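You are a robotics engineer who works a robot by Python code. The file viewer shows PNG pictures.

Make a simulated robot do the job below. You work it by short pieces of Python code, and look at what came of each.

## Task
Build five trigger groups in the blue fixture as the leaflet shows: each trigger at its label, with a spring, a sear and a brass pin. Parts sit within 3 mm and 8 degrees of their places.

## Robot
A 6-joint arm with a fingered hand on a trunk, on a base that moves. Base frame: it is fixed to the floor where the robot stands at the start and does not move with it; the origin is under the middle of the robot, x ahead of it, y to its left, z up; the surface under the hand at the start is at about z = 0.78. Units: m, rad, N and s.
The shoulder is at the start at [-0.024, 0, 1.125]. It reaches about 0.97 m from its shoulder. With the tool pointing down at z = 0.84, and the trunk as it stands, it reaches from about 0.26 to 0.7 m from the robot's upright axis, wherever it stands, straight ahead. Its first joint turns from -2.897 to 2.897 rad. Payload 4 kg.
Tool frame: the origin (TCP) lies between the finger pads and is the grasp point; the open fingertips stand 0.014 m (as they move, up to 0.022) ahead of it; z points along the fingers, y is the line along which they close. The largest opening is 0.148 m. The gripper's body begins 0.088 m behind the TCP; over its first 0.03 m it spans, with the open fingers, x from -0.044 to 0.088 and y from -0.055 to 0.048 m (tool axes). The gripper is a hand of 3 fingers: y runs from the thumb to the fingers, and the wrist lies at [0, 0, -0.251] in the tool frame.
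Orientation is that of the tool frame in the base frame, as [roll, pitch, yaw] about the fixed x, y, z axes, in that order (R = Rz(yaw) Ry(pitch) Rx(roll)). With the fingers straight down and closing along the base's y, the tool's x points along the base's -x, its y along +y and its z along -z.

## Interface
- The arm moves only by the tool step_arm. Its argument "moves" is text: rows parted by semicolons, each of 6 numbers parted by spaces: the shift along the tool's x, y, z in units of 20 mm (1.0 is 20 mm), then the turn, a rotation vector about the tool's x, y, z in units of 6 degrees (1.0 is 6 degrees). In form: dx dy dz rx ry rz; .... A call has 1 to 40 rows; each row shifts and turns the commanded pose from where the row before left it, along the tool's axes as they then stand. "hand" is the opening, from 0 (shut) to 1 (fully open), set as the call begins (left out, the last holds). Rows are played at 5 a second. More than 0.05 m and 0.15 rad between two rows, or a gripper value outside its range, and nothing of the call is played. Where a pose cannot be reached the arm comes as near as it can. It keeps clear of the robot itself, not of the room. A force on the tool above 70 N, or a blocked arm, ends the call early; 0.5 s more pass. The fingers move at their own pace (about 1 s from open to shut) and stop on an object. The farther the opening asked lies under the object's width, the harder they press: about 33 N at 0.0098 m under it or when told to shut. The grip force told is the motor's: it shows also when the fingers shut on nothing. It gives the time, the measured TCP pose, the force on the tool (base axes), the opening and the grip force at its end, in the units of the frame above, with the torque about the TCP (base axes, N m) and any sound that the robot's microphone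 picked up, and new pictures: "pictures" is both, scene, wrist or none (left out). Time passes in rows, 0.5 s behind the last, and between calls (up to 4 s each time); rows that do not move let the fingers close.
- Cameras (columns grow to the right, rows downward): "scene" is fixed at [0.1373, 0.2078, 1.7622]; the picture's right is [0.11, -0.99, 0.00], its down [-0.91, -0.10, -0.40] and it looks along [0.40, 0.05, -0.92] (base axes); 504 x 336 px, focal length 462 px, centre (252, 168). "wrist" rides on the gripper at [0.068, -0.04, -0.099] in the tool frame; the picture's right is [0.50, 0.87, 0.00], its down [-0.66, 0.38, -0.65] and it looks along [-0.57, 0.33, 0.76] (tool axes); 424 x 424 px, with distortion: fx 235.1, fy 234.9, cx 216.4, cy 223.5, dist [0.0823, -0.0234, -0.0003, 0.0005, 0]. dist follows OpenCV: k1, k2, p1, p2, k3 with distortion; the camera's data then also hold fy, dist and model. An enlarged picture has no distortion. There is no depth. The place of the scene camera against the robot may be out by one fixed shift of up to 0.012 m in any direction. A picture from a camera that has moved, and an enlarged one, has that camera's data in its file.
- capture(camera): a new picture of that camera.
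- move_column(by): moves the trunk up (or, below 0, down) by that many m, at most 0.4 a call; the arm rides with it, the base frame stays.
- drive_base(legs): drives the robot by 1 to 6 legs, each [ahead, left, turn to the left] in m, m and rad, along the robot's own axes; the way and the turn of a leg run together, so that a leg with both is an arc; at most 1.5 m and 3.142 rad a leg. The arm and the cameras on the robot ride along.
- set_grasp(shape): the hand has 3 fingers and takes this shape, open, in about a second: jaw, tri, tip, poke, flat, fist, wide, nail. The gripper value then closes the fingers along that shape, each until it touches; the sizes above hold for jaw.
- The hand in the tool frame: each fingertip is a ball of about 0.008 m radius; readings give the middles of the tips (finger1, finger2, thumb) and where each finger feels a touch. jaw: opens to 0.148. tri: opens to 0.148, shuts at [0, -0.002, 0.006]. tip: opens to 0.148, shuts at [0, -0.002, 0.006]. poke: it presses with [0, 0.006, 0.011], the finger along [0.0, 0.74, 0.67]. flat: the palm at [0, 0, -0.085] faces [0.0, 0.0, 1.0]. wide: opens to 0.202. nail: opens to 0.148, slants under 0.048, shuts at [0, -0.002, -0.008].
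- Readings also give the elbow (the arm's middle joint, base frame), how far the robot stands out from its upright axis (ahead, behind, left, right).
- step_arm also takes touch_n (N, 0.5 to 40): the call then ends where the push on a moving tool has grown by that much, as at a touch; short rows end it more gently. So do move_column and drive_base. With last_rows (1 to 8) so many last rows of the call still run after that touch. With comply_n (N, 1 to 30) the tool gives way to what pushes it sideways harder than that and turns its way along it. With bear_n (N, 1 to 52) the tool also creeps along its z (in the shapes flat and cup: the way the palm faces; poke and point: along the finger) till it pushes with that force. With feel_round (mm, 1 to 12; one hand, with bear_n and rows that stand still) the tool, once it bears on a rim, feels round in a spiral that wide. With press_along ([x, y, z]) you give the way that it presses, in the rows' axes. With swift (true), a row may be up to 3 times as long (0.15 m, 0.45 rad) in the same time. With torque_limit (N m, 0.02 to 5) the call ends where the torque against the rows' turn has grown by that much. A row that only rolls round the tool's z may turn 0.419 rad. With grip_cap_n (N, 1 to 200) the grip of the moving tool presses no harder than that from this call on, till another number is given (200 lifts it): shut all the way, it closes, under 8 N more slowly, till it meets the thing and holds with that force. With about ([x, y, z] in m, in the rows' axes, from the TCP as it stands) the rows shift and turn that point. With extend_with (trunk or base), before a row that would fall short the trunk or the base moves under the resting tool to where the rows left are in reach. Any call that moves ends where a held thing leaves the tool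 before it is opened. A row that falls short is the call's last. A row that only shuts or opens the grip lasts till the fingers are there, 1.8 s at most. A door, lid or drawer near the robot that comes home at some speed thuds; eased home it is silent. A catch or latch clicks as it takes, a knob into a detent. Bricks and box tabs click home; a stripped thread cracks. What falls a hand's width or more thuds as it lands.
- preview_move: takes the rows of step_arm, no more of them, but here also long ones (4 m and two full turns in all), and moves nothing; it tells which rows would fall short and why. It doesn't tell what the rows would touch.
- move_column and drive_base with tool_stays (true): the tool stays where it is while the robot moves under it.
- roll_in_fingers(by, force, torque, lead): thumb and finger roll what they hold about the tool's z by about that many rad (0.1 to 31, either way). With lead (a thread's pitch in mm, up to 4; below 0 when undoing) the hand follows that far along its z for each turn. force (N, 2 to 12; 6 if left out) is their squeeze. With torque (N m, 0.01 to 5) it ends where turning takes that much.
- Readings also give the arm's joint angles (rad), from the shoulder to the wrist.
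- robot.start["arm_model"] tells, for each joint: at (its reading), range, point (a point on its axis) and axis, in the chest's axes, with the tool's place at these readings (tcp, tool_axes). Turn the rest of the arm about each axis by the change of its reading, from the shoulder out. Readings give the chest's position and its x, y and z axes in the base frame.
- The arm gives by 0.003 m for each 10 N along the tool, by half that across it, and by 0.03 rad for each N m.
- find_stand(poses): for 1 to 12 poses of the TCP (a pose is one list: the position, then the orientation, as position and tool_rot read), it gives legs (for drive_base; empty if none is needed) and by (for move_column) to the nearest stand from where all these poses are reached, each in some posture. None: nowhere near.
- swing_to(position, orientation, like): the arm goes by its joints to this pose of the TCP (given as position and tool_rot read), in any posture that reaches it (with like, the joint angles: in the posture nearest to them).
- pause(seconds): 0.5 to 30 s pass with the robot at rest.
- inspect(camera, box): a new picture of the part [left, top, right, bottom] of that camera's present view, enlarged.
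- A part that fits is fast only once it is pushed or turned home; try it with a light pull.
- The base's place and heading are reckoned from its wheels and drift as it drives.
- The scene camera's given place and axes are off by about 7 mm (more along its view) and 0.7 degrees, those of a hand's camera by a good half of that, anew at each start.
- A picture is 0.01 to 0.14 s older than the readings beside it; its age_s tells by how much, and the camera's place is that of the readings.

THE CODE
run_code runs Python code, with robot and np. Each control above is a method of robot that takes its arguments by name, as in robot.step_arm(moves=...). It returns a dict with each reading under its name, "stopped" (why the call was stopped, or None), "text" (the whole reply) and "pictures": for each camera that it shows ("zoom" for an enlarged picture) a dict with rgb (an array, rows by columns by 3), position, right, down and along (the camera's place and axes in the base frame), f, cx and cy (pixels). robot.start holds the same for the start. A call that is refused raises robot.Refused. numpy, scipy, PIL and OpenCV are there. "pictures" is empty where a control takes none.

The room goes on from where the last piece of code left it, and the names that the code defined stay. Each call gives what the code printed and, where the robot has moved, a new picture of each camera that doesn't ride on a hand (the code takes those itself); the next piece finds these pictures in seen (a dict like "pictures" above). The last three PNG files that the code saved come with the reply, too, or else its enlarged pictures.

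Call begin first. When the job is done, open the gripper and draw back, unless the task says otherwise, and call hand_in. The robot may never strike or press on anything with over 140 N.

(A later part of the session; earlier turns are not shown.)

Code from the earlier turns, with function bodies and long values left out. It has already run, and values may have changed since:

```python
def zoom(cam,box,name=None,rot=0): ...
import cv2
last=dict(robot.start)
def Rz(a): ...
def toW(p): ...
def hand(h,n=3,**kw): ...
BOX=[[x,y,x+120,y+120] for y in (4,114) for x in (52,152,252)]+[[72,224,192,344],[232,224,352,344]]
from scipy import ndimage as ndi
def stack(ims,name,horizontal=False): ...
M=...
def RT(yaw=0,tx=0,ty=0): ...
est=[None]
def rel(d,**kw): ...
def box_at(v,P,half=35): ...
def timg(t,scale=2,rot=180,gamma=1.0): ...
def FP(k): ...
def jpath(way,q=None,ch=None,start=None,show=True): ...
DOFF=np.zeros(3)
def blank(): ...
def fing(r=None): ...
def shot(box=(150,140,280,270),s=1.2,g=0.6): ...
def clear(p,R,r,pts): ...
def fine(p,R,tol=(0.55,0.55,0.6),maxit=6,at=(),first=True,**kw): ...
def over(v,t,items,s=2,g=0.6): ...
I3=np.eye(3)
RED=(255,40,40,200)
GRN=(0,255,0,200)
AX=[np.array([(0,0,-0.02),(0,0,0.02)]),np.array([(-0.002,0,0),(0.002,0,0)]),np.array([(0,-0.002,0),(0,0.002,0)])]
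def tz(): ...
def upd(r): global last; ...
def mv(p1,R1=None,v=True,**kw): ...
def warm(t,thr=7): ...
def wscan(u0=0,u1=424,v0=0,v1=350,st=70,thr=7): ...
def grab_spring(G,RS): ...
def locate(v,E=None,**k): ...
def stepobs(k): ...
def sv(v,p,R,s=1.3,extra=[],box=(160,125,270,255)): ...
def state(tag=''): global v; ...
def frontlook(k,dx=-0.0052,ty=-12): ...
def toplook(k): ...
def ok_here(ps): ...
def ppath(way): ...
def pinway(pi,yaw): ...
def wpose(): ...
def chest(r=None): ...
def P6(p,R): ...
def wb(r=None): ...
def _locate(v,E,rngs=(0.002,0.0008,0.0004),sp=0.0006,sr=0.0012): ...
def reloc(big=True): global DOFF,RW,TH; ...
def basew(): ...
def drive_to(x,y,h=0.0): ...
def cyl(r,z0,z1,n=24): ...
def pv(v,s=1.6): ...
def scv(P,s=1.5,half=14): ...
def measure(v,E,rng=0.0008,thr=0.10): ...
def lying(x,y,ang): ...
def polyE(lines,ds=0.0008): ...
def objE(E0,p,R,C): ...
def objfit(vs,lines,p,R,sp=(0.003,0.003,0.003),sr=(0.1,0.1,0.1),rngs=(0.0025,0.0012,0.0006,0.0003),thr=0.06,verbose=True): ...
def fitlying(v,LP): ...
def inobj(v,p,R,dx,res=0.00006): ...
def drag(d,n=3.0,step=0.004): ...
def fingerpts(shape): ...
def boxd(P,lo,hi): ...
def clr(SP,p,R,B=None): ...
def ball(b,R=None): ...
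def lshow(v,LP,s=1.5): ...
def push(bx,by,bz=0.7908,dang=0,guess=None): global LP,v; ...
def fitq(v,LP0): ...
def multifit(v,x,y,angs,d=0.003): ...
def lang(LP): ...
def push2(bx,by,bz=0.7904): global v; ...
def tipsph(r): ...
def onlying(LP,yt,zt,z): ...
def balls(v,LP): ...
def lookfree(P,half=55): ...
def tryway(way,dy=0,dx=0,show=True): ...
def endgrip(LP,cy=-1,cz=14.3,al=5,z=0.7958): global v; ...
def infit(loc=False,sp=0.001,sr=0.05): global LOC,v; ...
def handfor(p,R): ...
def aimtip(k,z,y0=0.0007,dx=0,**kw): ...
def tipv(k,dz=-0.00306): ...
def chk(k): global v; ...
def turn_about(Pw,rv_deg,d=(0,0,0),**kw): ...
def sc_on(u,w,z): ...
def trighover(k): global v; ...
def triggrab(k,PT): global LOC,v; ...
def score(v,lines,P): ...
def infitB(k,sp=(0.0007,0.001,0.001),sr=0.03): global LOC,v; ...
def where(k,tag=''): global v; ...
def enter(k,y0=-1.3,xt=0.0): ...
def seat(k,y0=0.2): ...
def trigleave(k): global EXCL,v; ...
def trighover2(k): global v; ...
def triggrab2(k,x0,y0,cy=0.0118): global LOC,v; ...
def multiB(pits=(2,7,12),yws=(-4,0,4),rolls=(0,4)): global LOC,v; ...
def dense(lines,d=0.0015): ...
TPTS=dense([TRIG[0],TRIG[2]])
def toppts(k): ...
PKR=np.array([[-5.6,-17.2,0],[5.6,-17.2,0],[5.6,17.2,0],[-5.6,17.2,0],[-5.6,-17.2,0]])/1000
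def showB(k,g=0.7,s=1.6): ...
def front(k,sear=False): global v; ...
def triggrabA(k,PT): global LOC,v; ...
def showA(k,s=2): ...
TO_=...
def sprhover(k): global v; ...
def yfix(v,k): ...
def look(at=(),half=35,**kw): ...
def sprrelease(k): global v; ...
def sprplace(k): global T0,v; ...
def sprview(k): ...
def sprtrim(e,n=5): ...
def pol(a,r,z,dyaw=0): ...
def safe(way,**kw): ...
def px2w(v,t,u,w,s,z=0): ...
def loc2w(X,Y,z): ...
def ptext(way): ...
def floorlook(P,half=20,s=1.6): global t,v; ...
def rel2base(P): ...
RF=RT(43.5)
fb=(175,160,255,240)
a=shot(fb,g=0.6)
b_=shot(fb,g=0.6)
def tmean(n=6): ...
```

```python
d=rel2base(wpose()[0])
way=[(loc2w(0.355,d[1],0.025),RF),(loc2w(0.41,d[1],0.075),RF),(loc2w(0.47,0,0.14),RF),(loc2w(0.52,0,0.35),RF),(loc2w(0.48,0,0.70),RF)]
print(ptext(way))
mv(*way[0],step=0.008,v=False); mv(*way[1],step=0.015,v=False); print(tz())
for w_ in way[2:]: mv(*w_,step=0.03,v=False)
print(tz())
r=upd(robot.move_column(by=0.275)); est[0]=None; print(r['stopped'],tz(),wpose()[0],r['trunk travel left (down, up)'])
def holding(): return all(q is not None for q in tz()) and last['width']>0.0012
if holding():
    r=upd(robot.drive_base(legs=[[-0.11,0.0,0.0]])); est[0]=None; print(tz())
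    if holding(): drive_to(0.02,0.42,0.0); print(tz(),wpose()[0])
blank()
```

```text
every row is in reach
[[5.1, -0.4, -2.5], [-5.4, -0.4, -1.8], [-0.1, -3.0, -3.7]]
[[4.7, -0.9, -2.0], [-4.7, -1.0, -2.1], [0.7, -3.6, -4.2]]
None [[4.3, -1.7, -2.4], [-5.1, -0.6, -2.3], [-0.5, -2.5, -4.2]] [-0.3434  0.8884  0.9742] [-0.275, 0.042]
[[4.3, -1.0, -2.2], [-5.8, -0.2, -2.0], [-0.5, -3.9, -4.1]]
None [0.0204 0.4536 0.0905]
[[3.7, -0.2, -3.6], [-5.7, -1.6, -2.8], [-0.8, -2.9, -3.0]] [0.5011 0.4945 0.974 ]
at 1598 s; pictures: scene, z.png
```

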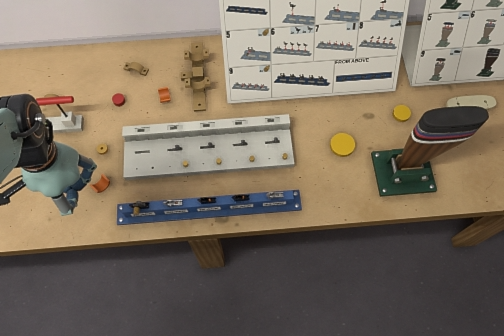

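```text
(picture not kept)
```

```python
p,R=wpose(); mv([0.57,p[1],0.95],RT(-90+5),v=False); print(tz())
drive_to(0.0035,0.20,0.0); print(tz())
est[0]=None; v=look(boxes=BOX,loc=False); t=zoom('wrist',[0,0,424,424])
BLK=[np.array([[0.5059,0.0657,0.8241],[0.5259,0.0657,0.8241],[0.5259,0.4353,0.8241],[0.5059,0.4353,0.8241],[0.5059,0.0657,0.8241]])]+[PKR+FP(k) for k in range(5)]
stack([over(v,t,[(BLK,np.zeros(3),I3,GRN)],s=2,g=0.7)],'a.png')
```

```text
[[3.5, -1.5, -3.3], [-4.2, -0.7, -3.2], [-0.2, -2.8, -3.8]]
None [-0.0102  0.1948 -0.0005]
[[3.1, -1.0, -2.5], [-4.9, -2.1, -3.2], [0.6, -2.4, -4.4]]
at 1603 s; pictures: scene, a.png
```

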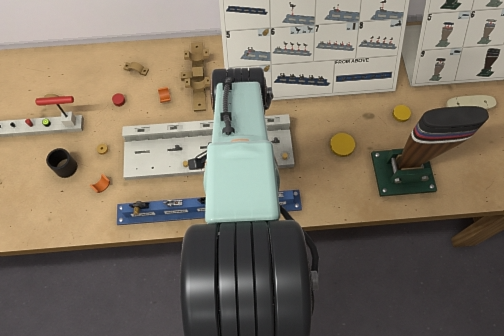

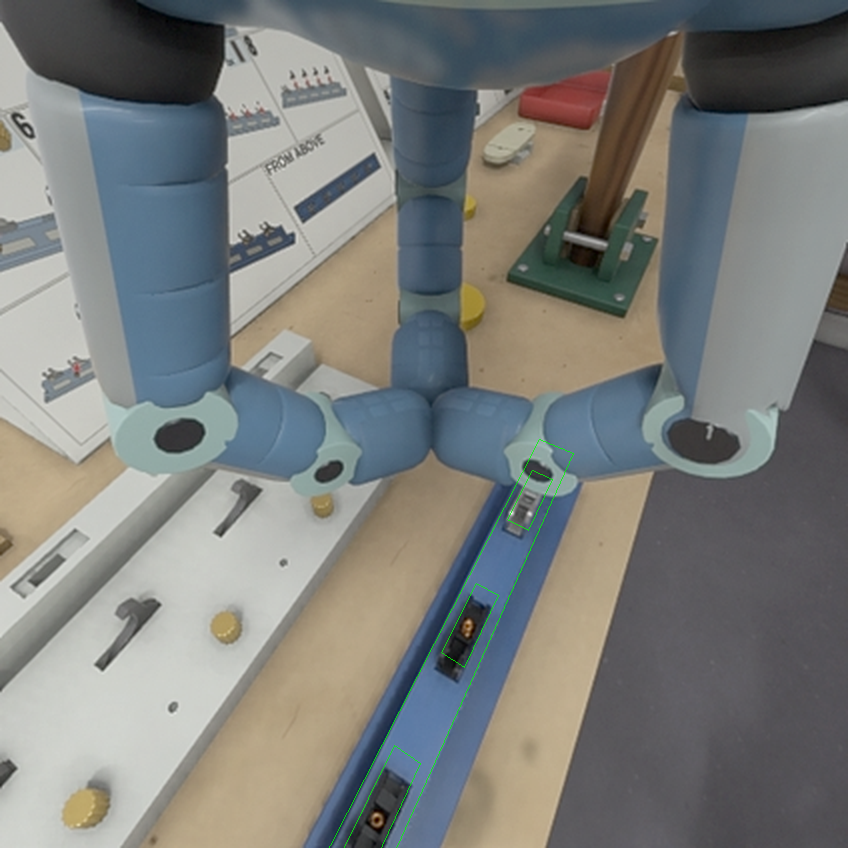

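```python
DOFF=DOFF+[0.001,-0.009,0]; v=reloc(); v=reloc(False); print(tz())
mv([0.565,0.36,0.93],RT(-85),v=False)
drive_to(0.0035,-0.02,0.0); v=reloc(); v=reloc(False); print(tz()); blank()
```

```text
look: TCP [539.36 172.79 951.04] corr [ -0.1   2.1  -0.    0.2  -0.3 -12.4] edges (300, 0.97)
TH 0.2098938455828135 DOFF [-0.9576  1.7383  0.1494] base [-0.0101  0.1942 -0.0129]
look: TCP [539.35 172.8  951.05] corr [ 0.  -0.   0.   0.2 -0.3 -0. ] edges (301, 0.97)
TH 0.20989437635897287 DOFF [-0.9568  1.7373  0.1596] base [-0.0101  0.1942 -0.0129]
[[4.1, -0.9, -3.5], [-5.5, -0.5, -3.6], [0.5, -3.2, -3.8]]
None [ 0.0069 -0.0312 -0.0039]
look: TCP [579.06 148.75 930.99] corr [ 0.   5.8 -0.1 -0.5  0.8  1.3] edges (279, 0.98)
TH 0.2086072156135453 DOFF [-0.6782  6.8903  0.0154] base [ 0.0073 -0.0263 -0.0026]
look: TCP [579.08 148.75 931.  ] corr [ 0.  -0.   0.  -0.5  0.7 -0. ] edges (288, 0.99)
TH 0.20861912144594247 DOFF [-0.6705  6.8947  0.0247] base [ 0.0074 -0.0262 -0.0026]
[[4.3, -0.8, -3.6], [-4.8, -1.1, -1.6], [0.3, -2.5, -4.0]]
at 1610 s; pictures: scene, z.png
```

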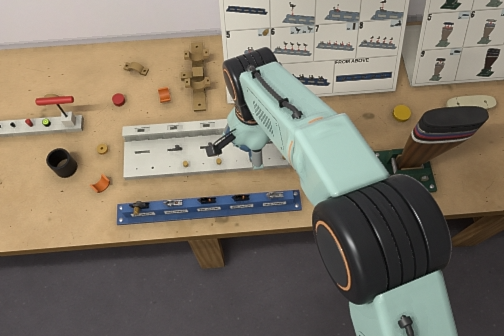

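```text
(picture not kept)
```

```python
R0_=RT(0); GF=np.array([0.55,-0.02,0.78])
mv(GF+[0,0.03,0.10],R0_,v=False); mv(GF+[0,0,0.05],R0_,v=False); v=look(); mv(GF+[0,0,0.005],R0_,step=0.008,touch_n=3,v=False); v=look()
r=rel([0,0,(0.78-v['pt'][2])*1000-1.2],step=0.0007,touch_n=2.0,v=False); v=look(); fing()
hand(0.04,n=5); fing(); a=shot(fb,g=0.7); hand(0.10,n=5); fing(); b_=shot(fb,g=0.7)
upd(robot.pause(seconds=2)); c=shot(fb,g=0.7)
stack([a,b_,c],'a.png',True)
```

```text
look: TCP [550.31 -19.1  830.29] corr [-0.1  0.3 -0.4  0.1 -0.1  0.4] edges (130, 0.98)
look: TCP [549.62 -19.79 785.4 ] corr [0.4 0.4 0.5 0.4 0.  0.1] edges (60, 0.98)
t 1620.0 pW [549.9 -20.7 778.2] F [ 0.4  0.8 -0.3] gf 5.0 stopped in row 10: the force on the tool changed by as much 
look: TCP [549.72 -20.47 779.31] corr [ 0.2  0.1  0.4  0.3 -0.4 -0.1] edges (38, 0.97)
  w 0.0018 gf 4.8 r [8.1 9.  8.5] z [-8.2 -8.3 -7.8] touch [[0.0042, -0.0009, -0.0029], [-0.0054, -0.0006, -0.0026], [-0.0002, -0.0026, -0.0036]] F [ 0.2 -0.   0.5] T [-0.01  0.03 -0.01] 
  w 0.0057 gf 0.0 r [10.3 11.1 10. ] z [-8.4 -8.5 -8.9] touch [[0.0085, 0.0054, -0.0002], None, None] F [-0.1 -0.1  0.5] T [0. 0. 0.] 
  w 0.0156 gf 0.1 r [15.3 14.9 15.2] z [-8.1 -8.3 -8.8] touch [[0.0124, 0.0082, 0.0002], None, None] F [-0.4  0.2  0.7] T [0.   0.   0.02]
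at 1625 s; pictures: scene, a.png
```

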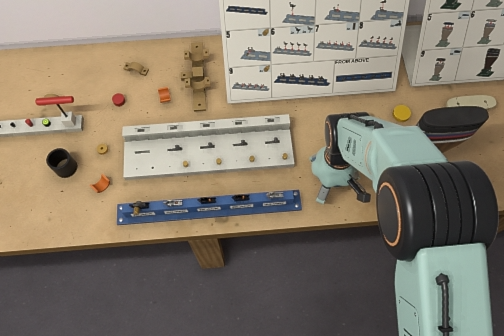

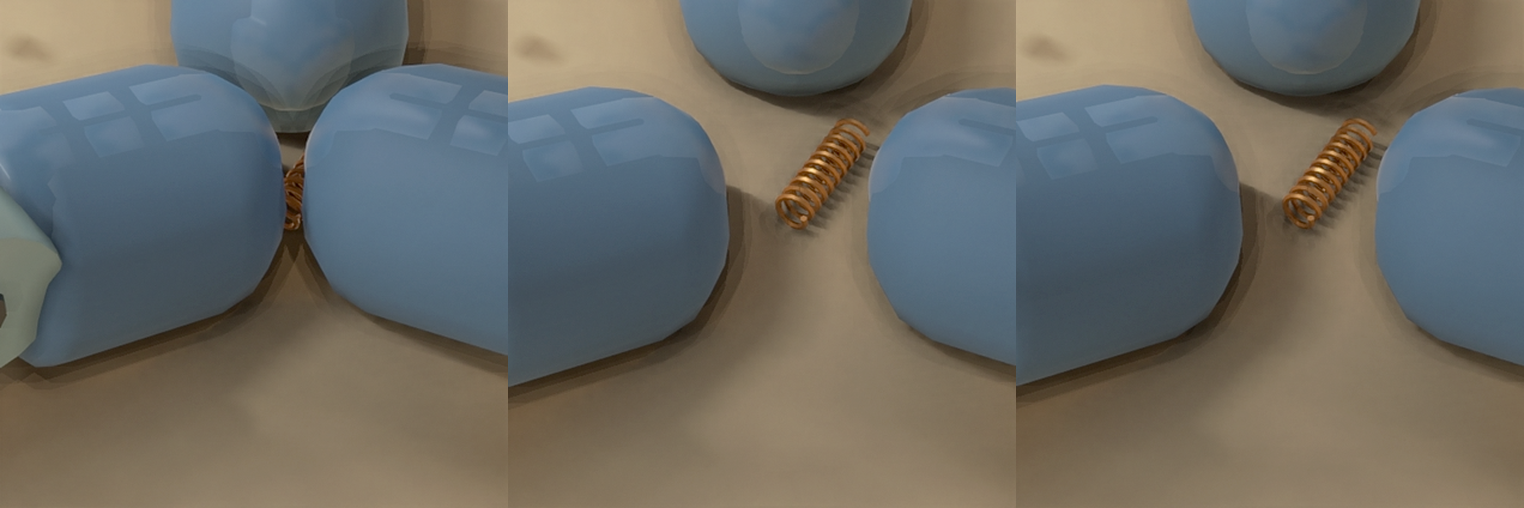

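```python
def sprfind(P,half=20,loc=True):
    global v,t
    v=look(loc=loc,verbose=False); t=zoom('wrist',box_at(v,P,half)); v['tiles'].append(t)
    if not loc: est[0]=(v['pt'].copy(),wpose()[1])
    a=np.asarray(t['rgb']).astype(float)+8; w=cv2.GaussianBlur(np.log(a[...,0]/a[...,2]),(0,0),1.2)
    m=w>max(0.55,0.7*w.max()); m=cv2.morphologyEx(m.astype(np.uint8),cv2.MORPH_CLOSE,np.ones((11,11))); lab_,n_=ndi.label(m)
    if n_==0: print('none'); return None
    j=1+np.argmax([(lab_==i+1).sum() for i in range(n_)]); ys,xs=np.nonzero(lab_==j)
    d=np.c_[(xs-t['cx'])/t['f'],(ys-t['cy'])/t['f'],np.ones(len(xs))]@v['Rw'].T; Q=v['Cw']+d*((P[2]-v['Cw'][2])/d[:,2])[:,None]
    (cx,cy),(l1,l2),an=cv2.minAreaRect((Q[:,:2]*1000).astype(np.float32))
    if l2>l1: l1,l2,an=l2,l1,an+90
    an=(an+90)%180-90; C=np.array([cx/1000,cy/1000,P[2]])
    print('spring',round(cx,1),round(cy,1),'len',round(l1,1),'wid',round(l2,1),'ang',round(an,1),'rel TCP',np.round((C-v['pt'])*1000,1))
    return C,an
def cylL(L=0.0105,r=0.0016): return [np.array([[x,r*np.cos(a),r*np.sin(a)] for a in np.linspace(0,2*np.pi,25)]) for x in (-L/2,L/2)]
def sprshow(C,an,s=1.5): return over(v,t,[(cylL(),C,Rz(np.radians(an)),GRN)],s=s,g=0.7)
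rel([0,0,8],step=0.003,v=False); RX=RT(-30); mv(wpose()[0],RX,v=False)
SB,an=sprfind(np.array([0.55,-0.022,0.7817])); stack([sprshow(SB,an)],'a.png')
```

```text
spring 550.6 -23.1 len 12.4 wid 3.1 ang -2.1 rel TCP [ 0.7 -3.  -5.6]
at 1628 s; pictures: scene, a.png
```

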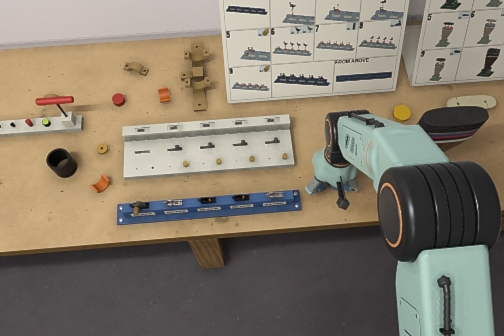

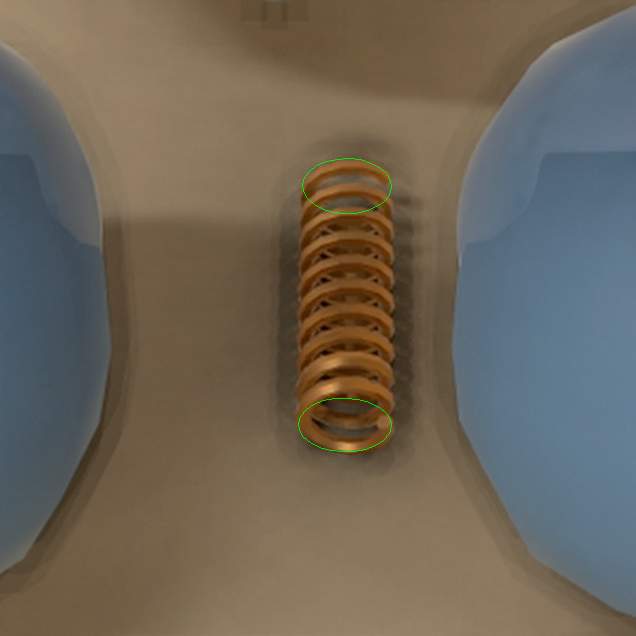

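```python
RX=RT(-30+an)
for i in range(4):
    e=(SB+[0.0022,0,0]-v['pt'])*1000; e[2]=(0.7825-v['pt'][2])*1000
    if i and abs(e[0])<0.7 and abs(e[1])<0.5: break
    rel(e*0.9,R1=RX,step=0.002,v=False); SB,an=sprfind(SB)
r=rel([0,0,-4],step=0.0007,touch_n=2.2,v=False); SB,an=sprfind(SB); a=sprshow(SB,an,1.2)
hand(0.10,n=4,bear_n=3); hand(0.0,n=8,grip_cap_n=5,bear_n=3); fing()
rel([0,0,5],step=0.003,v=False); tmean(); fing(); b_=shot(fb,g=0.7)
stack([a,b_],'a.png',True)
```

```text
spring 549.5 -22.4 len 12.2 wid 3.1 ang -2.1 rel TCP [-2.  -0.4 -1.2]
spring 550.4 -23.2 len 12.3 wid 3.1 ang -2.1 rel TCP [-1.7 -0.5  2. ]
  w 0.0006 gf 5.4 r [8.6 8.2 8.1] z [-8.6 -8.1 -7.7] touch [[0.005, 0.0002, -0.003], [-0.0032, 0.0006, -0.0036], [0.0013, -0.0029, -0.0027]] F [-0.1  0.3  3.3] T [ 0.01 -0.    0.01] 
code225:5: RuntimeWarning: Mean of empty slice
  print(last['clock'],'w',last['width'],'gf',last['gripper_force'],np.round(np.nanmean(np.array(T,float),0)*1000,1).tolist())
1638.2 w 0.0003 gf 5.1 [[4.2, -0.0, -3.2], [nan, nan, nan], [1.5, -3.1, -2.8]]
  w 0.0003 gf 5.1 r [8.3 8.2 8.1] z [-8.  -8.1 -7.7] touch [[0.0044, 0.0003, -0.0028], None, [0.0018, -0.0032, -0.0025]] F [-0.   0.3  0.2] T [ 0.02 -0.    0.01]
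at 1638 s; pictures: scene, a.png
```

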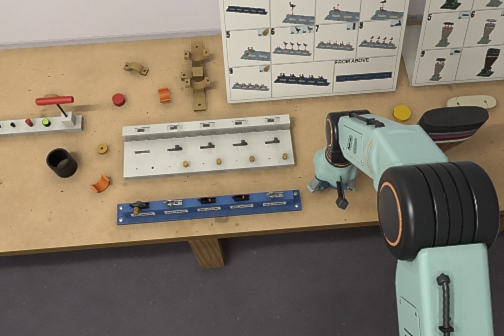

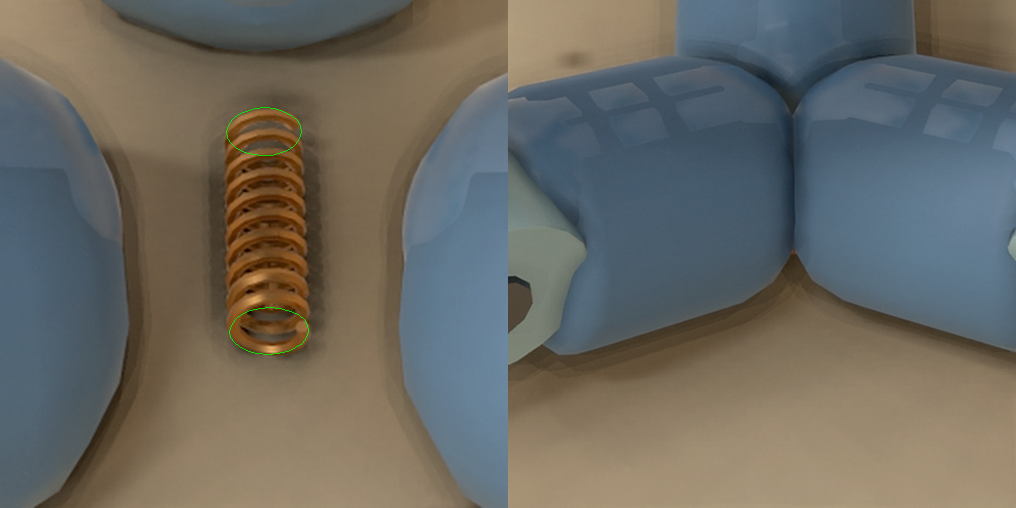

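```python
upd(robot.pause(seconds=10)); tmean(); fing(); a=shot((195,190,235,230),g=0.6)
v=look(verbose=False)
r=rel([0,0,-6.5],step=0.0007,touch_n=2.2,v=False); fing(); b_=shot((195,190,235,230),g=0.6)
hand(0.04,n=5); hand(0.10,n=5); SB,an=sprfind(SB)
stack([a,b_,sprshow(SB,an,1.2)],'a.png',True)
```

```text
1651.2 w 0.0003 gf 5.1 [[3.9, -1.4, -2.9], [nan, nan, nan], [2.1, -3.3, -3.8]]
  w 0.0003 gf 5.1 r [8.3 8.2 8.1] z [-8.  -8.9 -7.7] touch [[0.0034, -0.0012, -0.0034], None, [0.0025, -0.0035, -0.003]] F [-0.2 -0.1 -0.3] T [ 0.05  0.01 -0.01] 
t 1654.2 pW [551.5 -23.8 780. ] F [-0.5  0.2  0.3] gf 5.0 stopped in row 10: the force on the tool changed by as much 
  w 0.0014 gf 5.0 r [9.5 8.2 8.1] z [-7.7 -8.9 -7.7] touch [[0.0053, -0.0013, -0.0036], None, [0.0015, -0.0037, -0.0032]] F [-0.5  0.2  0.3] T [ 0.05  0.02 -0.02] stopped in row 10: the force on the tool changed by as much as was asked; the commanded pose now lies on the row's line, as far along as the tool got
spring 548.3 -23.8 len 12.3 wid 3.2 ang -1.6 rel TCP [-3.2 -0.1  1.4]
at 1658 s; pictures: scene, a.png
```

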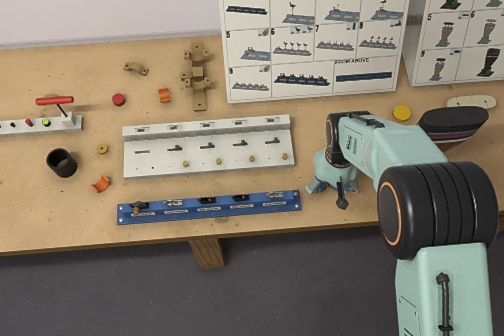

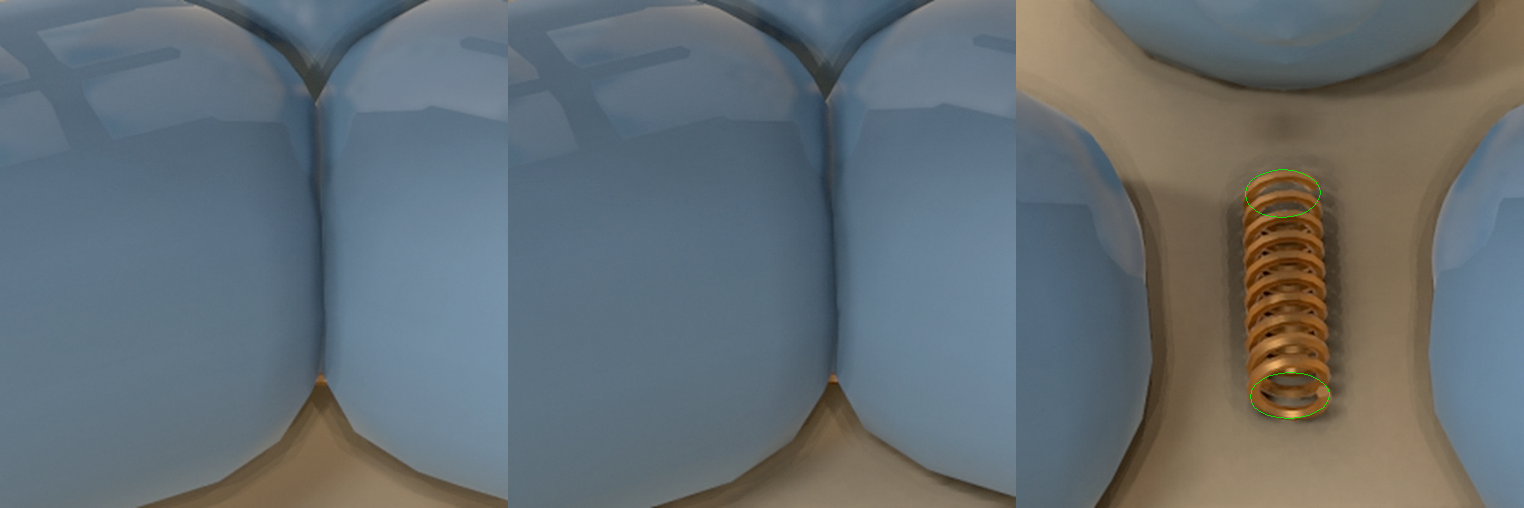

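```python
XE=FP(4)[0]-M['bW']; ZB=FP(4)[2]; YS=FP(4)[1]+0.0385
RX=RT(-30); GS=np.array([XE+0.0043,YS,ZB])
nbp=np.r_[TPTS+FP(4)+TO_[4],TPTS+FP(3)+TO_[3]]
for dy in (-3,-1.5,0,1.5): print(dy,clear(GS+[0,dy/1000,0],RX,8.3,nbp),clear(GS+[0,dy/1000,0],RX,13,nbp),clear(GS+[0,dy/1000,0.012],RX,13,nbp))
blank()
```

```text
-3 [ 0.5  7.8 -1.9] [ 0.5  9.9 -1.4] [ 6.8  8.3 -2.3]
-1.5 [-0.3  8.4 -1.3] [-0.3  8.4 -0.9] [ 6.3  9.3 -1.6]
0 [-1.   6.9 -0.6] [-1.   6.9 -0.4] [ 5.9  9.8 -0.8]
1.5 [-1.8  5.4 -0.1] [-1.8  5.4  0.1] [ 5.5  8.7 -0.1]
at 1658 s; pictures: z.png
```

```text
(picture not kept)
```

```python
YS=FP(4)[1]+0.039; GS=np.array([XE+0.0043,YS,ZB])
hand(0.10,n=4,bear_n=3); hand(0.0,n=8,grip_cap_n=5,bear_n=3); fing()
rel([0,0,8],step=0.003,v=False); tmean(3); a=shot((195,190,235,230),g=0.6)
p=wpose()[0]; mv([p[0],p[1],0.87],RX,step=0.015,v=False); mv([0.55,YS,0.87],RX,step=0.02,v=False); print(tz())
v=fine(GS+[0,0,0.036],RX,tol=(0.6,0.6,1.5),maxit=4)
r=mv(GS+[0,0,0.004],RX,step=0.003,touch_n=2.0,v=False); print(r['stopped']); T0=GS; e=state()
stack([a,shot((195,190,235,230),g=0.6),timg(zoom('wrist',[110,110,320,320]),1.2,gamma=0.6)],'a.png',True)
```

```text
w 0.0003 gf 5.1 r [8.  8.6 8. ] z [-7.3 -8.5 -7.7] touch [[0.0041, 0.002, -0.0019], [-0.0024, 0.0006, -0.0057], [0.0025, -0.0033, -0.0037]] F [0.2 0.1 3. ] T [ 0.02  0.01 -0.02] 
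1663.5 w 0.0 gf 4.0 [[4.2, 0.4, -2.6], [nan, nan, nan], [1.8, -3.1, -2.8]]
[[4.6, -0.2, -3.5], None, [1.5, -3.4, -3.5]]
  err [-1.8   0.14 -0.74] [-0.9  0.8  0.9] 297 F [-0.2 -0.1  0.4]
  err [-0.75 -0.05 -0.87] [-0.8  0.7  1.1] 299 F [0.  0.2 0.1]
  err [-0.78 -0.06  0.25] [-0.2  0.9  1.2] 305 F [ 0.3 -0.2  0.2]
  err [ 0.28 -0.18  0.15] [-0.6  0.7  1.3] 307 F [0.  0.  0.3]
None
 off [-1.    0.8   4.98] F [-0.   0.  -0.1] gf 4.3 [[3.6, -0.4, -2.9], None, [1.7, -2.6, -4.4]]
at 1675 s; pictures: scene, a.png
```

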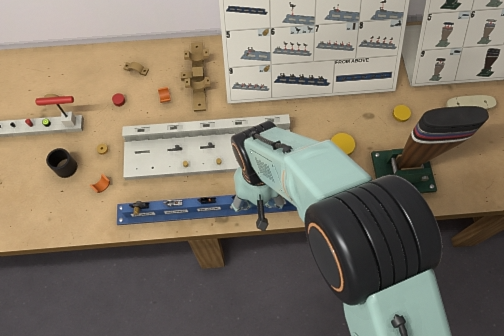

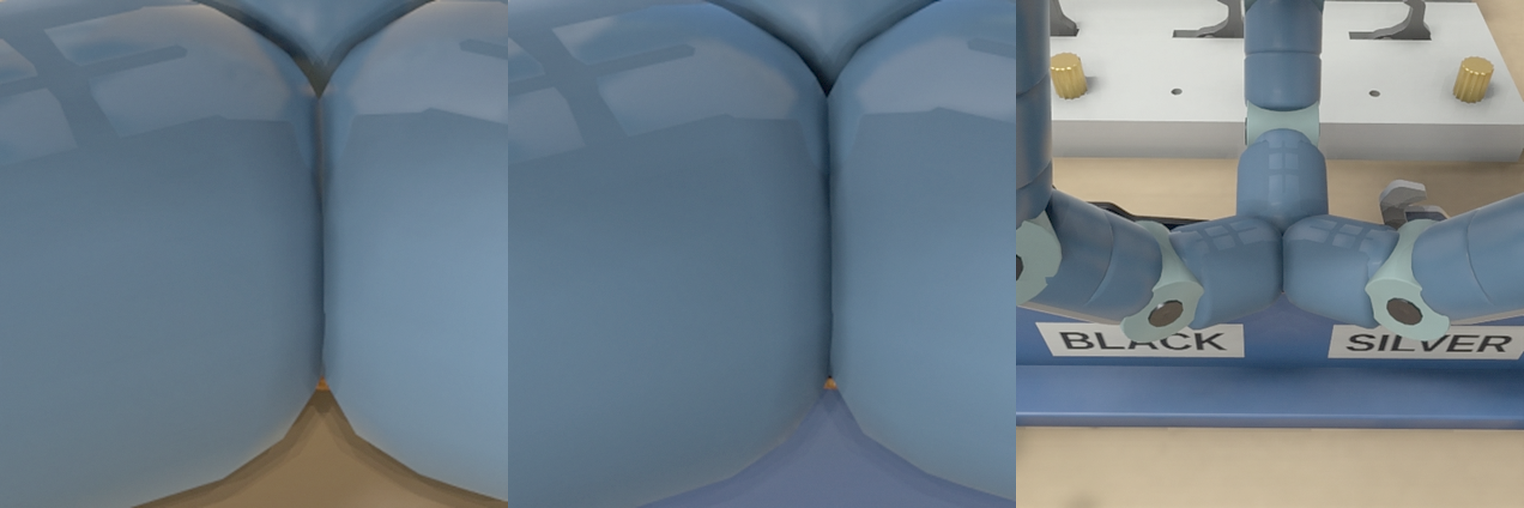

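```python
for i in range(6):
    if 0.0<=e[0]<=0.9 and abs(e[1])<1 and e[2]<1.8: break
    rel([(0.45-e[0])*0.9,-e[1]*0.7,(1.0-e[2])*0.9],step=0.001,touch_n=2.5,v=False); e=state('trim')
for i in range(4):
    if e[2]<0.1 and 0.0<=e[0]<=0.9: break
    r=rel([(0.45-e[0])*0.7,0,-0.5-e[2]],step=0.0006,v=False); e=state('down')
stack([shot((195,190,235,230),g=0.6)],'a.png',True)
```

```text
trim off [1.3  0.08 2.09] F [-0.1  0.1 -0.1] gf 4.9 [[3.8, -0.3, -2.8], None, [1.7, -3.5, -4.4]]
trim off [1.26 0.12 1.17] F [ 0.2 -0.2  0. ] gf 5.3 [[4.4, 0.8, -3.1], None, [2.4, -3.5, -3.2]]
trim off [0.32 0.19 1.16] F [ 0.  -0.   0.1] gf 4.7 [[4.2, 0.2, -3.0], None, [2.6, -3.2, -3.6]]
down off [ 0.26 -1.17 -0.53] F [0.2 0.8 2.4] gf 4.8 [[3.7, -0.5, -2.3], None, [1.2, -3.2, -2.6]]
at 1680 s; pictures: scene, a.png
```

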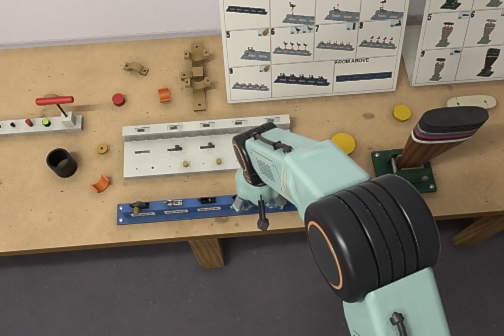

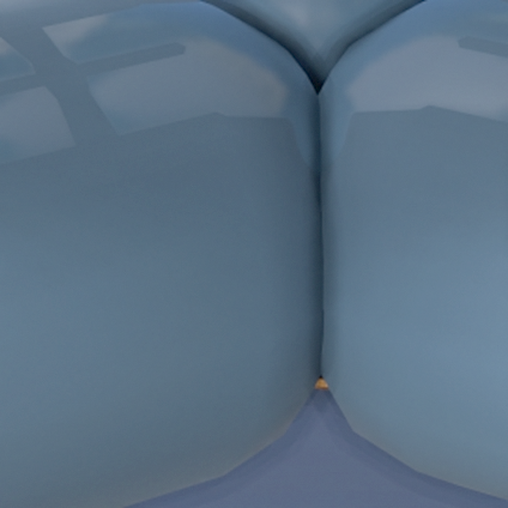

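```python
hand(0.04,n=5); a=shot(fb,g=0.7); hand(0.085,n=5); fing()
SB,an=sprfind(np.array([XE+0.001,YS-0.001,ZB+0.00163])); print('centre inside edge',(SB[0]-XE)*1000)
b_=over(v,t,[(cylL(0.0103),SB,Rz(np.radians(an)),GRN),([np.array([[XE,YS-0.02,ZB],[XE,YS+0.02,ZB]])],np.zeros(3),I3,RED)],s=1.4,g=0.7)
stack([a,b_],'a.png',True)
```

```text
w 0.0129 gf 0.0 r [12.8 12.6 13.9] z [-9.7 -9.5 -7.7] touch [[0.0079, 0.0072, -0.0011], [-0.0112, 0.0056, -0.0014], None] F [ 0.  -0.   1.4] T [-0.   -0.01  0.01] 
spring 507.8 142.2 len 7.8 wid 2.8 ang -0.0 rel TCP [-2.6 -0.2  2.3]
centre inside edge 1.8774019073233283
at 1684 s; pictures: scene, a.png
```

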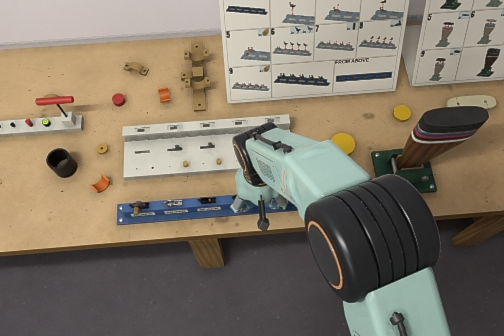

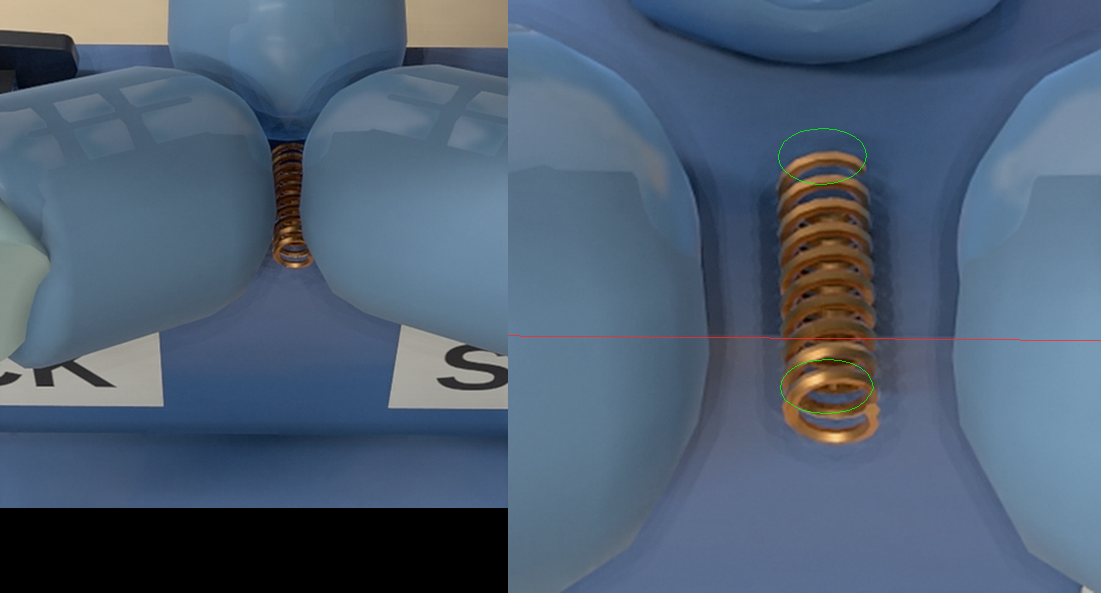

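```python
SB=np.array([XE+0.0007,0.1421,ZB+0.00163])
r=rel([0,0,40],step=0.003,touch_n=2.5,v=False); print(r['stopped'])
RH=RT(90,0,-90); A0=np.array([XE,SB[1],SB[2]])
way=[(A0+[0.04,0,0.075],RT(10)),(A0+[0.04,0,0.075],RT(80)),(A0+[-0.03,0,0.075],RH),(A0+[-0.03,0,0.0],RH),(A0+[0.001,0,0.0],RH),(A0+[0.001,0,-0.008],RH)]
jpath(way); print(ptext(way)); blank()
```

```text
None
[-0.29  0.7   1.45 -0.05  0.86 -1.42] margin 0.98 min|q5| 0.73 err 0.0001
[-0.29  0.7   1.45 -0.05  0.86 -2.65] margin 0.36 min|q5| 0.86 err 0.0000
[-0.55  1.03  2.28 -2.57  1.85  0.09] margin 0.16 min|q5| 0.26 err 0.0001
[-0.54  1.25  2.12 -2.58  1.9   0.12] margin 0.11 min|q5| 1.87 err 0.0000
[-0.49  1.23  2.05 -2.64  1.83  0.07] margin 0.18 min|q5| 1.83 err 0.0000
[-0.49  1.25  2.04 -2.64  1.83  0.07] margin 0.17 min|q5| 1.83 err 0.0001
every row is in reach
at 1687 s; pictures: scene, z.png
```

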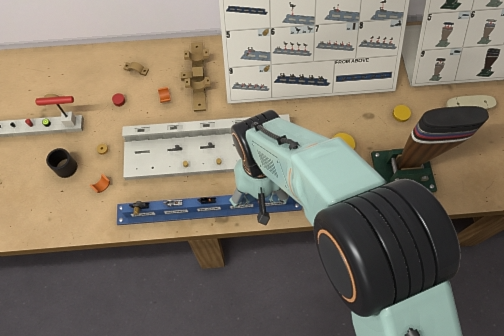

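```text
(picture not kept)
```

```python
mv(*way[0],v=False); mv(*way[1],v=False); mv(*way[2],astep=0.06,v=False); mv(A0+[-0.03,0,0.012],RH,step=0.015,v=False); est[0]=None
hand(0.07,n=3)
v=look(); mv(A0+[-0.022,0,0.0],RH,step=0.004,touch_n=3,v=False)
v=fine(A0+[-0.010,0,0],RH,tol=(1,0.5,0.5),maxit=5,touch_n=3)
def hv(s=1.5):
    t=zoom('wrist',[185,170,245,230]); return over(v,t,[(cylL(0.0103),SB,I3,GRN),(AX,v['pt'],v['Rt'],RED)],s=s,g=0.6)
stack([hv(),timg(zoom('wrist',[0,0,424,424]),1.5,gamma=0.6)],'a.png',True); fing()
```

```text
look: TCP [474.5  142.98 836.75] corr [-0.  -0.4 -0.1  0.1 -0.5  0.5] edges (441, 0.95)
  err [-1.08  0.89  2.3 ] [ 4.4 -2.1 -0.7] 402 F [-0.2 -0.2 -0.2]
  err [-0.32 -0.17 -0.21] [ 4.4 -2.  -0.9] 388 F [-0.  -0.3 -0.3]
  w 0.0109 gf 0.0 r [12.2 12.1 13.6] z [-9.2 -8.5 -7.9] touch None F [-0.  -0.3 -0.3] T [0.01 0.01 0.01]
at 1704 s; pictures: scene, a.png
```

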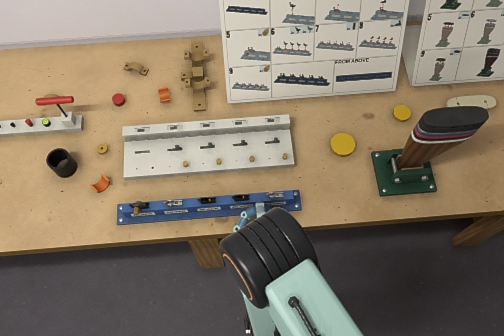

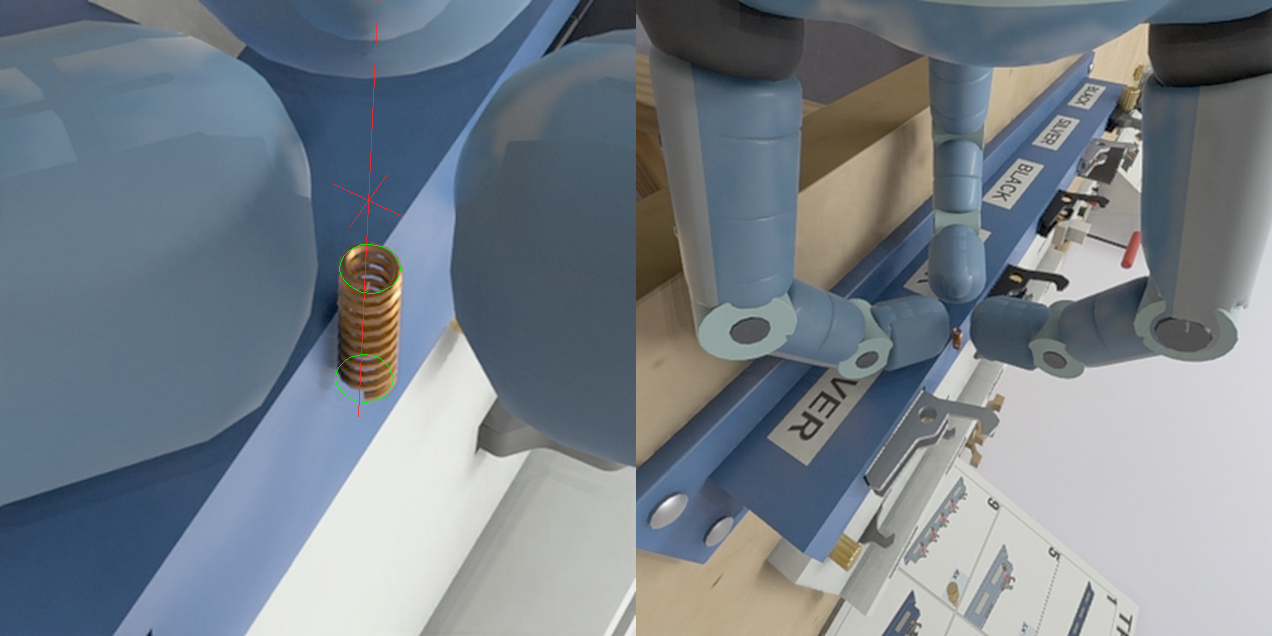

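```python
T0=A0
v=fine(A0+[-0.0015,0,0.0001],RH,tol=(0.8,0.45,0.45),maxit=6,touch_n=2.5)
r=rel([2.5,0,0],step=0.0006,touch_n=2.0,v=False); e=state('touch'); fing()
stack([hv()],'a.png',True)
```

```text
err [ 0.41 -0.01 -0.6 ] [ 4.6 -2.  -0.6] 377 F [-0.1  0.2 -0.2]
  err [ 0.5  -0.02 -0.65] [ 4.6 -2.1 -0.6] 374 F [ 0.1  0.1 -0.1]
  err [1.49 0.91 0.39] [ 4.5 -1.9 -0.7] 387 F [ 0.1 -0.2 -0.1]
  err [ 0.74 -0.04  0.28] [ 4.5 -2.3 -0.6] 387 F [0.  0.1 0.3]
t 1709.5 pW [506.2 141.2 826.1] F [-1.9  0.2  0.5] gf 0.0 stopped in row 5: the force on the tool changed by as much a
touch off [ 0.2  -0.94  0.16] F [-1.4  0.1  0. ] gf 0.1 [[11.1, 7.2, -0.4], [-11.4, 7.2, -0.4], None]
  w 0.0104 gf 0.1 r [14.3 13.3 13.6] z [-8.2 -8.1 -7.9] touch [[0.0111, 0.0072, -0.0004], [-0.0114, 0.0072, -0.0004], None] F [-1.4  0.1  0. ] T [-0.05  0.   -0.02]
at 1710 s; pictures: scene, a.png
```

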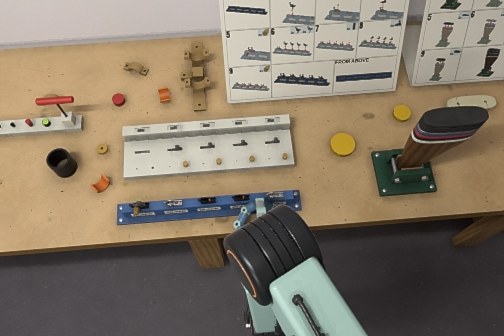

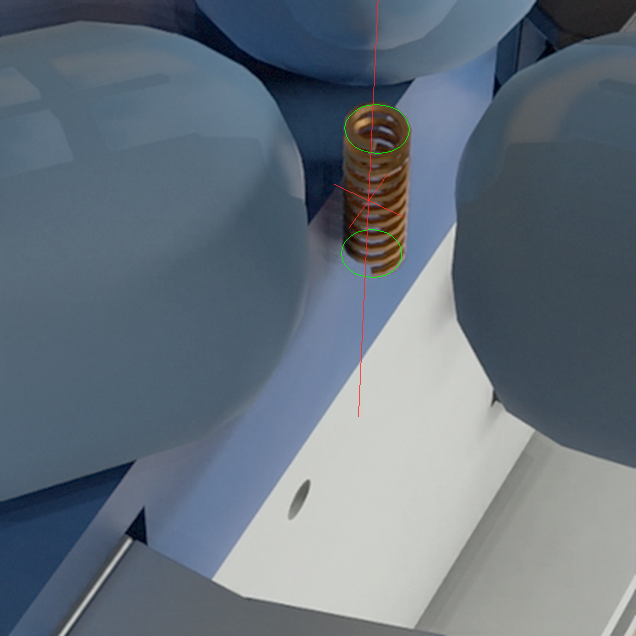

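```python
for i in range(5):
    if abs(e[1])<0.45 and -0.25<e[2]<0.7: break
    rel([0,-e[1]*0.8,(0.2-e[2])*0.8],step=0.0007,v=False); e=state('trim')
a=hv(1.2)
hand(0.0,n=8,grip_cap_n=5,bear_n=3); e=state('shut'); tmean(3); fing()
stack([a,hv(1.2)],'a.png',True)
```

```text
trim off [-1.49 -0.27 -0.28] F [-3.2 -0.3 -1. ] gf 0.1 [[11.7, 6.9, -0.6], [-11.3, 6.6, 0.4], None]
trim off [0.38 0.5  0.55] F [-2.5 -0.3 -0.2] gf 0.1 [[11.6, 6.0, 0.1], [-12.1, 7.3, 0.3], None]
trim off [ 0.1   0.19 -0.1 ] F [-2.7 -0.6  0.8] gf 0.0 [[12.0, 5.8, 0.3], [-11.5, 5.8, -0.3], None]
shut off [0.53 0.08 0.02] F [-2.6 -0.1 -0. ] gf 5.0 [[1.8, 0.5, -0.6], [-3.0, 0.6, -1.6], [-0.3, -1.6, -1.1]]
1717.4 w 0.0 gf 4.9 [[2.1, -0.1, -1.0], [-3.3, 1.1, -2.0], [-0.1, -1.9, -0.9]]
  w 0.0 gf 4.9 r [7.  8.2 6.8] z [-8.1 -7.5 -7.7] touch [[0.0019, -0.0008, -0.001], [-0.003, 0.0009, -0.0016], [-0.0007, -0.0022, -0.0009]] F [-2.7 -0.2  0.3] T [-0.   -0.02  0.01]
at 1717 s; pictures: scene, a.png
```

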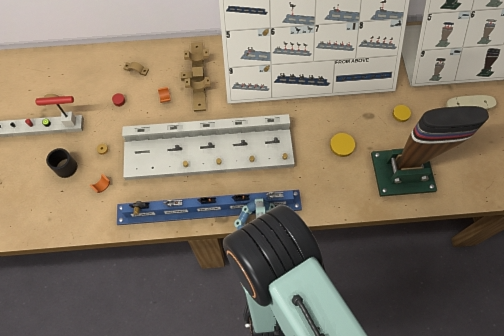

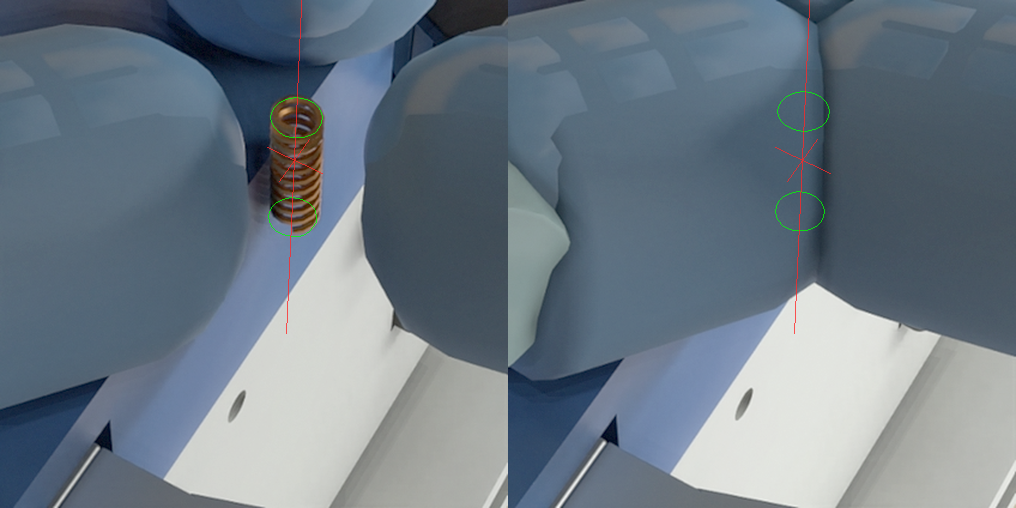

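```python
rel([-2.8,0,0.2],step=0.001,v=False); e=state('back'); tmean(2); fing()
stack([hv(1.2),scv(SB,1.2,10)],'a.png',True)
```

```text
back off [-0.68 -0.32  0.1 ] F [-0.2 -0.1 -0.3] gf 4.8 [[1.4, 1.1, -1.5], [-1.1, 1.6, -2.5], [0.3, -2.4, -1.2]]
1719.8 w 0.0 gf 5.2 [[1.2, 0.1, -1.1], [-1.8, 1.0, -2.2], [0.2, -2.3, -0.9]]
  w 0.0 gf 5.2 r [7.  8.2 6.8] z [-8.1 -7.5 -7.7] touch [[0.0009, 0.0, -0.0012], [-0.002, 0.0012, -0.0022], [0.0002, -0.0024, -0.0008]] F [ 0.1 -0.3 -0.2] T [0.02 0.02 0.03]
at 1720 s; pictures: scene, a.png
```

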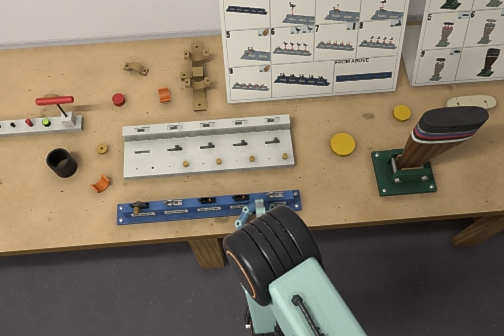

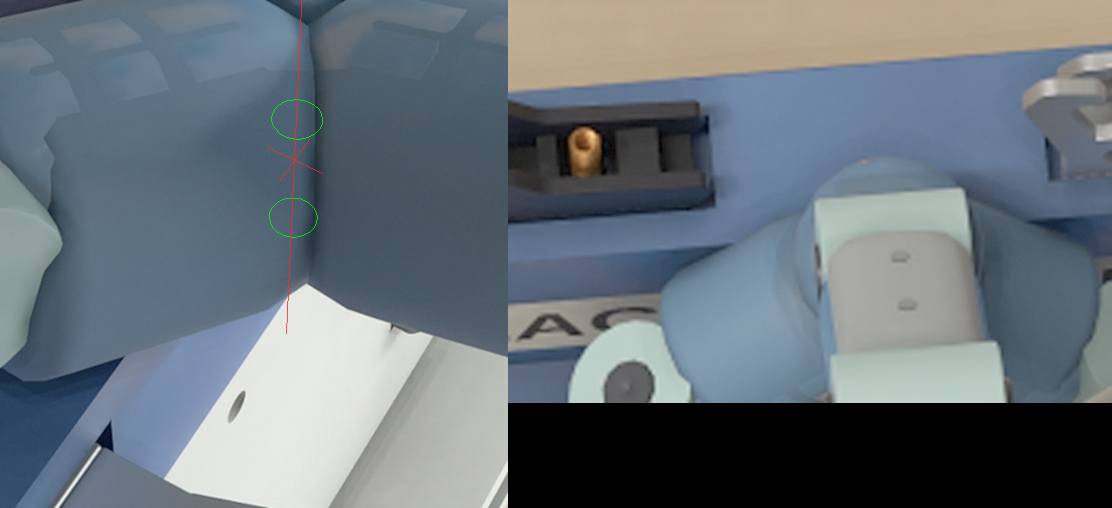

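```python
rel([-8.0,0,0.3],step=0.002,v=False); print(tz())
rel([0,0,-5.0],step=0.002,v=False); e=state('low'); a=scv(SB+[-0.006,0,-0.004],1.0,10); ims=[a]
if all(q is not None for q in tz()):
    for i in range(5):
        r=rel([2.0,0,0],step=0.001,v=False); e=state('push')
        if e[0]>-2.8 or toW(last['mean force'])[0]<-12: break
    fing()
stack(ims+[scv(SB+[-0.006,0,-0.004],1.0,10)],'a.png',True)
```

```text
[[0.8, -0.3, -0.9], [-1.8, 1.0, -2.7], [0.0, -2.4, -1.4]]
low off [-9.62 -0.33 -3.78] F [0.1 0.2 0. ] gf 4.4 [[0.6, -0.5, -1.5], [-1.9, 1.3, -1.5], [0.4, -2.0, -1.2]]
push off [-8.88  0.07 -5.9 ] F [-2.6 -0.6  0.7] gf 4.9 [[1.5, -0.2, -1.7], [-2.7, 1.1, -2.1], [0.2, -2.0, -1.6]]
push off [-8.13 -0.15 -4.76] F [-7.   0.3  0.5] gf 5.2 [[0.4, -0.3, -2.3], [-1.0, 0.4, -2.5], [0.0, -1.2, -1.6]]
push off [-6.8   0.27 -4.39] F [-11.6  -0.8   0.7] gf 5.1 [[0.9, -0.1, -2.9], [-2.3, 0.5, -2.8], [0.3, -1.5, -3.2]]
push off [-6.46  0.04 -4.75] F [-12.9   0.2   1.4] gf 4.8 [[2.2, -1.0, -2.6], [-2.0, -0.6, -3.2], [1.0, -2.9, -2.1]]
  w 0.0002 gf 4.8 r [6.2 8.  6.2] z [-9.2 -9.9 -9.3] touch [[0.0022, -0.001, -0.0026], [-0.002, -0.0006, -0.0032], [0.001, -0.0029, -0.0021]] F [-12.9   0.2   1.4] T [0.   0.   0.05]
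at 1728 s; pictures: scene, a.png
```

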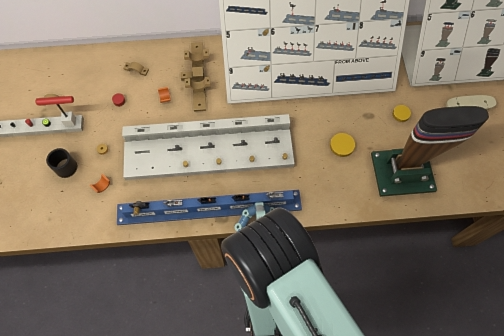

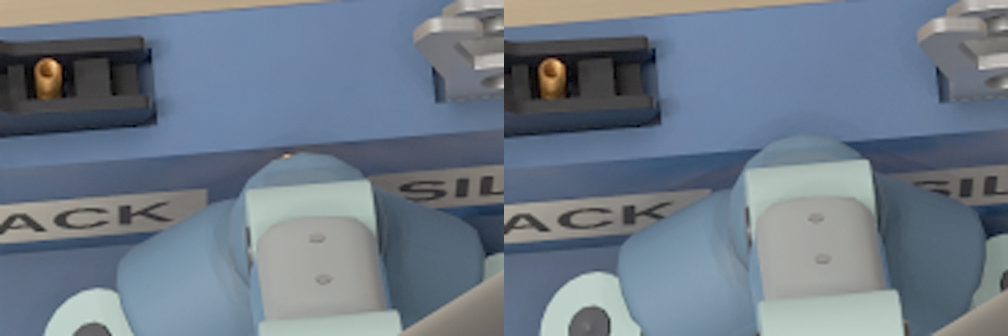

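```python
LT=0.009
def tipway(th,x,z): R_=RT(90,0,-90+th); return (np.array([XE+x,YS,ZB+z])-R_[:,2]*LT,R_)
way=[tipway(0,0.0055,0.005)]+[tipway(th,0.0055-0.001*th/90,0.005) for th in (30,60,90)]
print(jpath([(wpose()[0]+[-0.007,0,0.008],RH)]+way)[1].min(0)); print([clear(*w_,8,np.r_[nbp,toppts(4)]) for w_ in way]); print(ptext(way))
blank()
```

```text
[-0.51  1.23  2.09 -2.62  1.85  0.09] margin 0.15 min|q5| 1.85 err 0.0000
[-0.5   1.22  2.06 -2.63  1.83  0.07] margin 0.18 min|q5| 1.83 err 0.0000
[-0.48  0.84  2.23 -2.65  1.12 -0.04] margin 0.21 min|q5| 1.12 err 0.0000
[-0.4   0.64  2.04 -2.15  0.28 -0.65] margin 0.22 min|q5| 0.28 err 0.0001
[-0.31  0.75  1.59 -0.06  0.68 -2.79] margin 0.22 min|q5| 0.20 err 0.0000
[0.1522 0.2004 0.    ]
[array([ 3.6,  3.6, 10.1]), array([7. , 7. , 8.7]), array([5.2, 9.4, 8.6]), array([-0.8,  9.2,  8.7])]
every row is in reach
at 1728 s; pictures: scene, z.png
```

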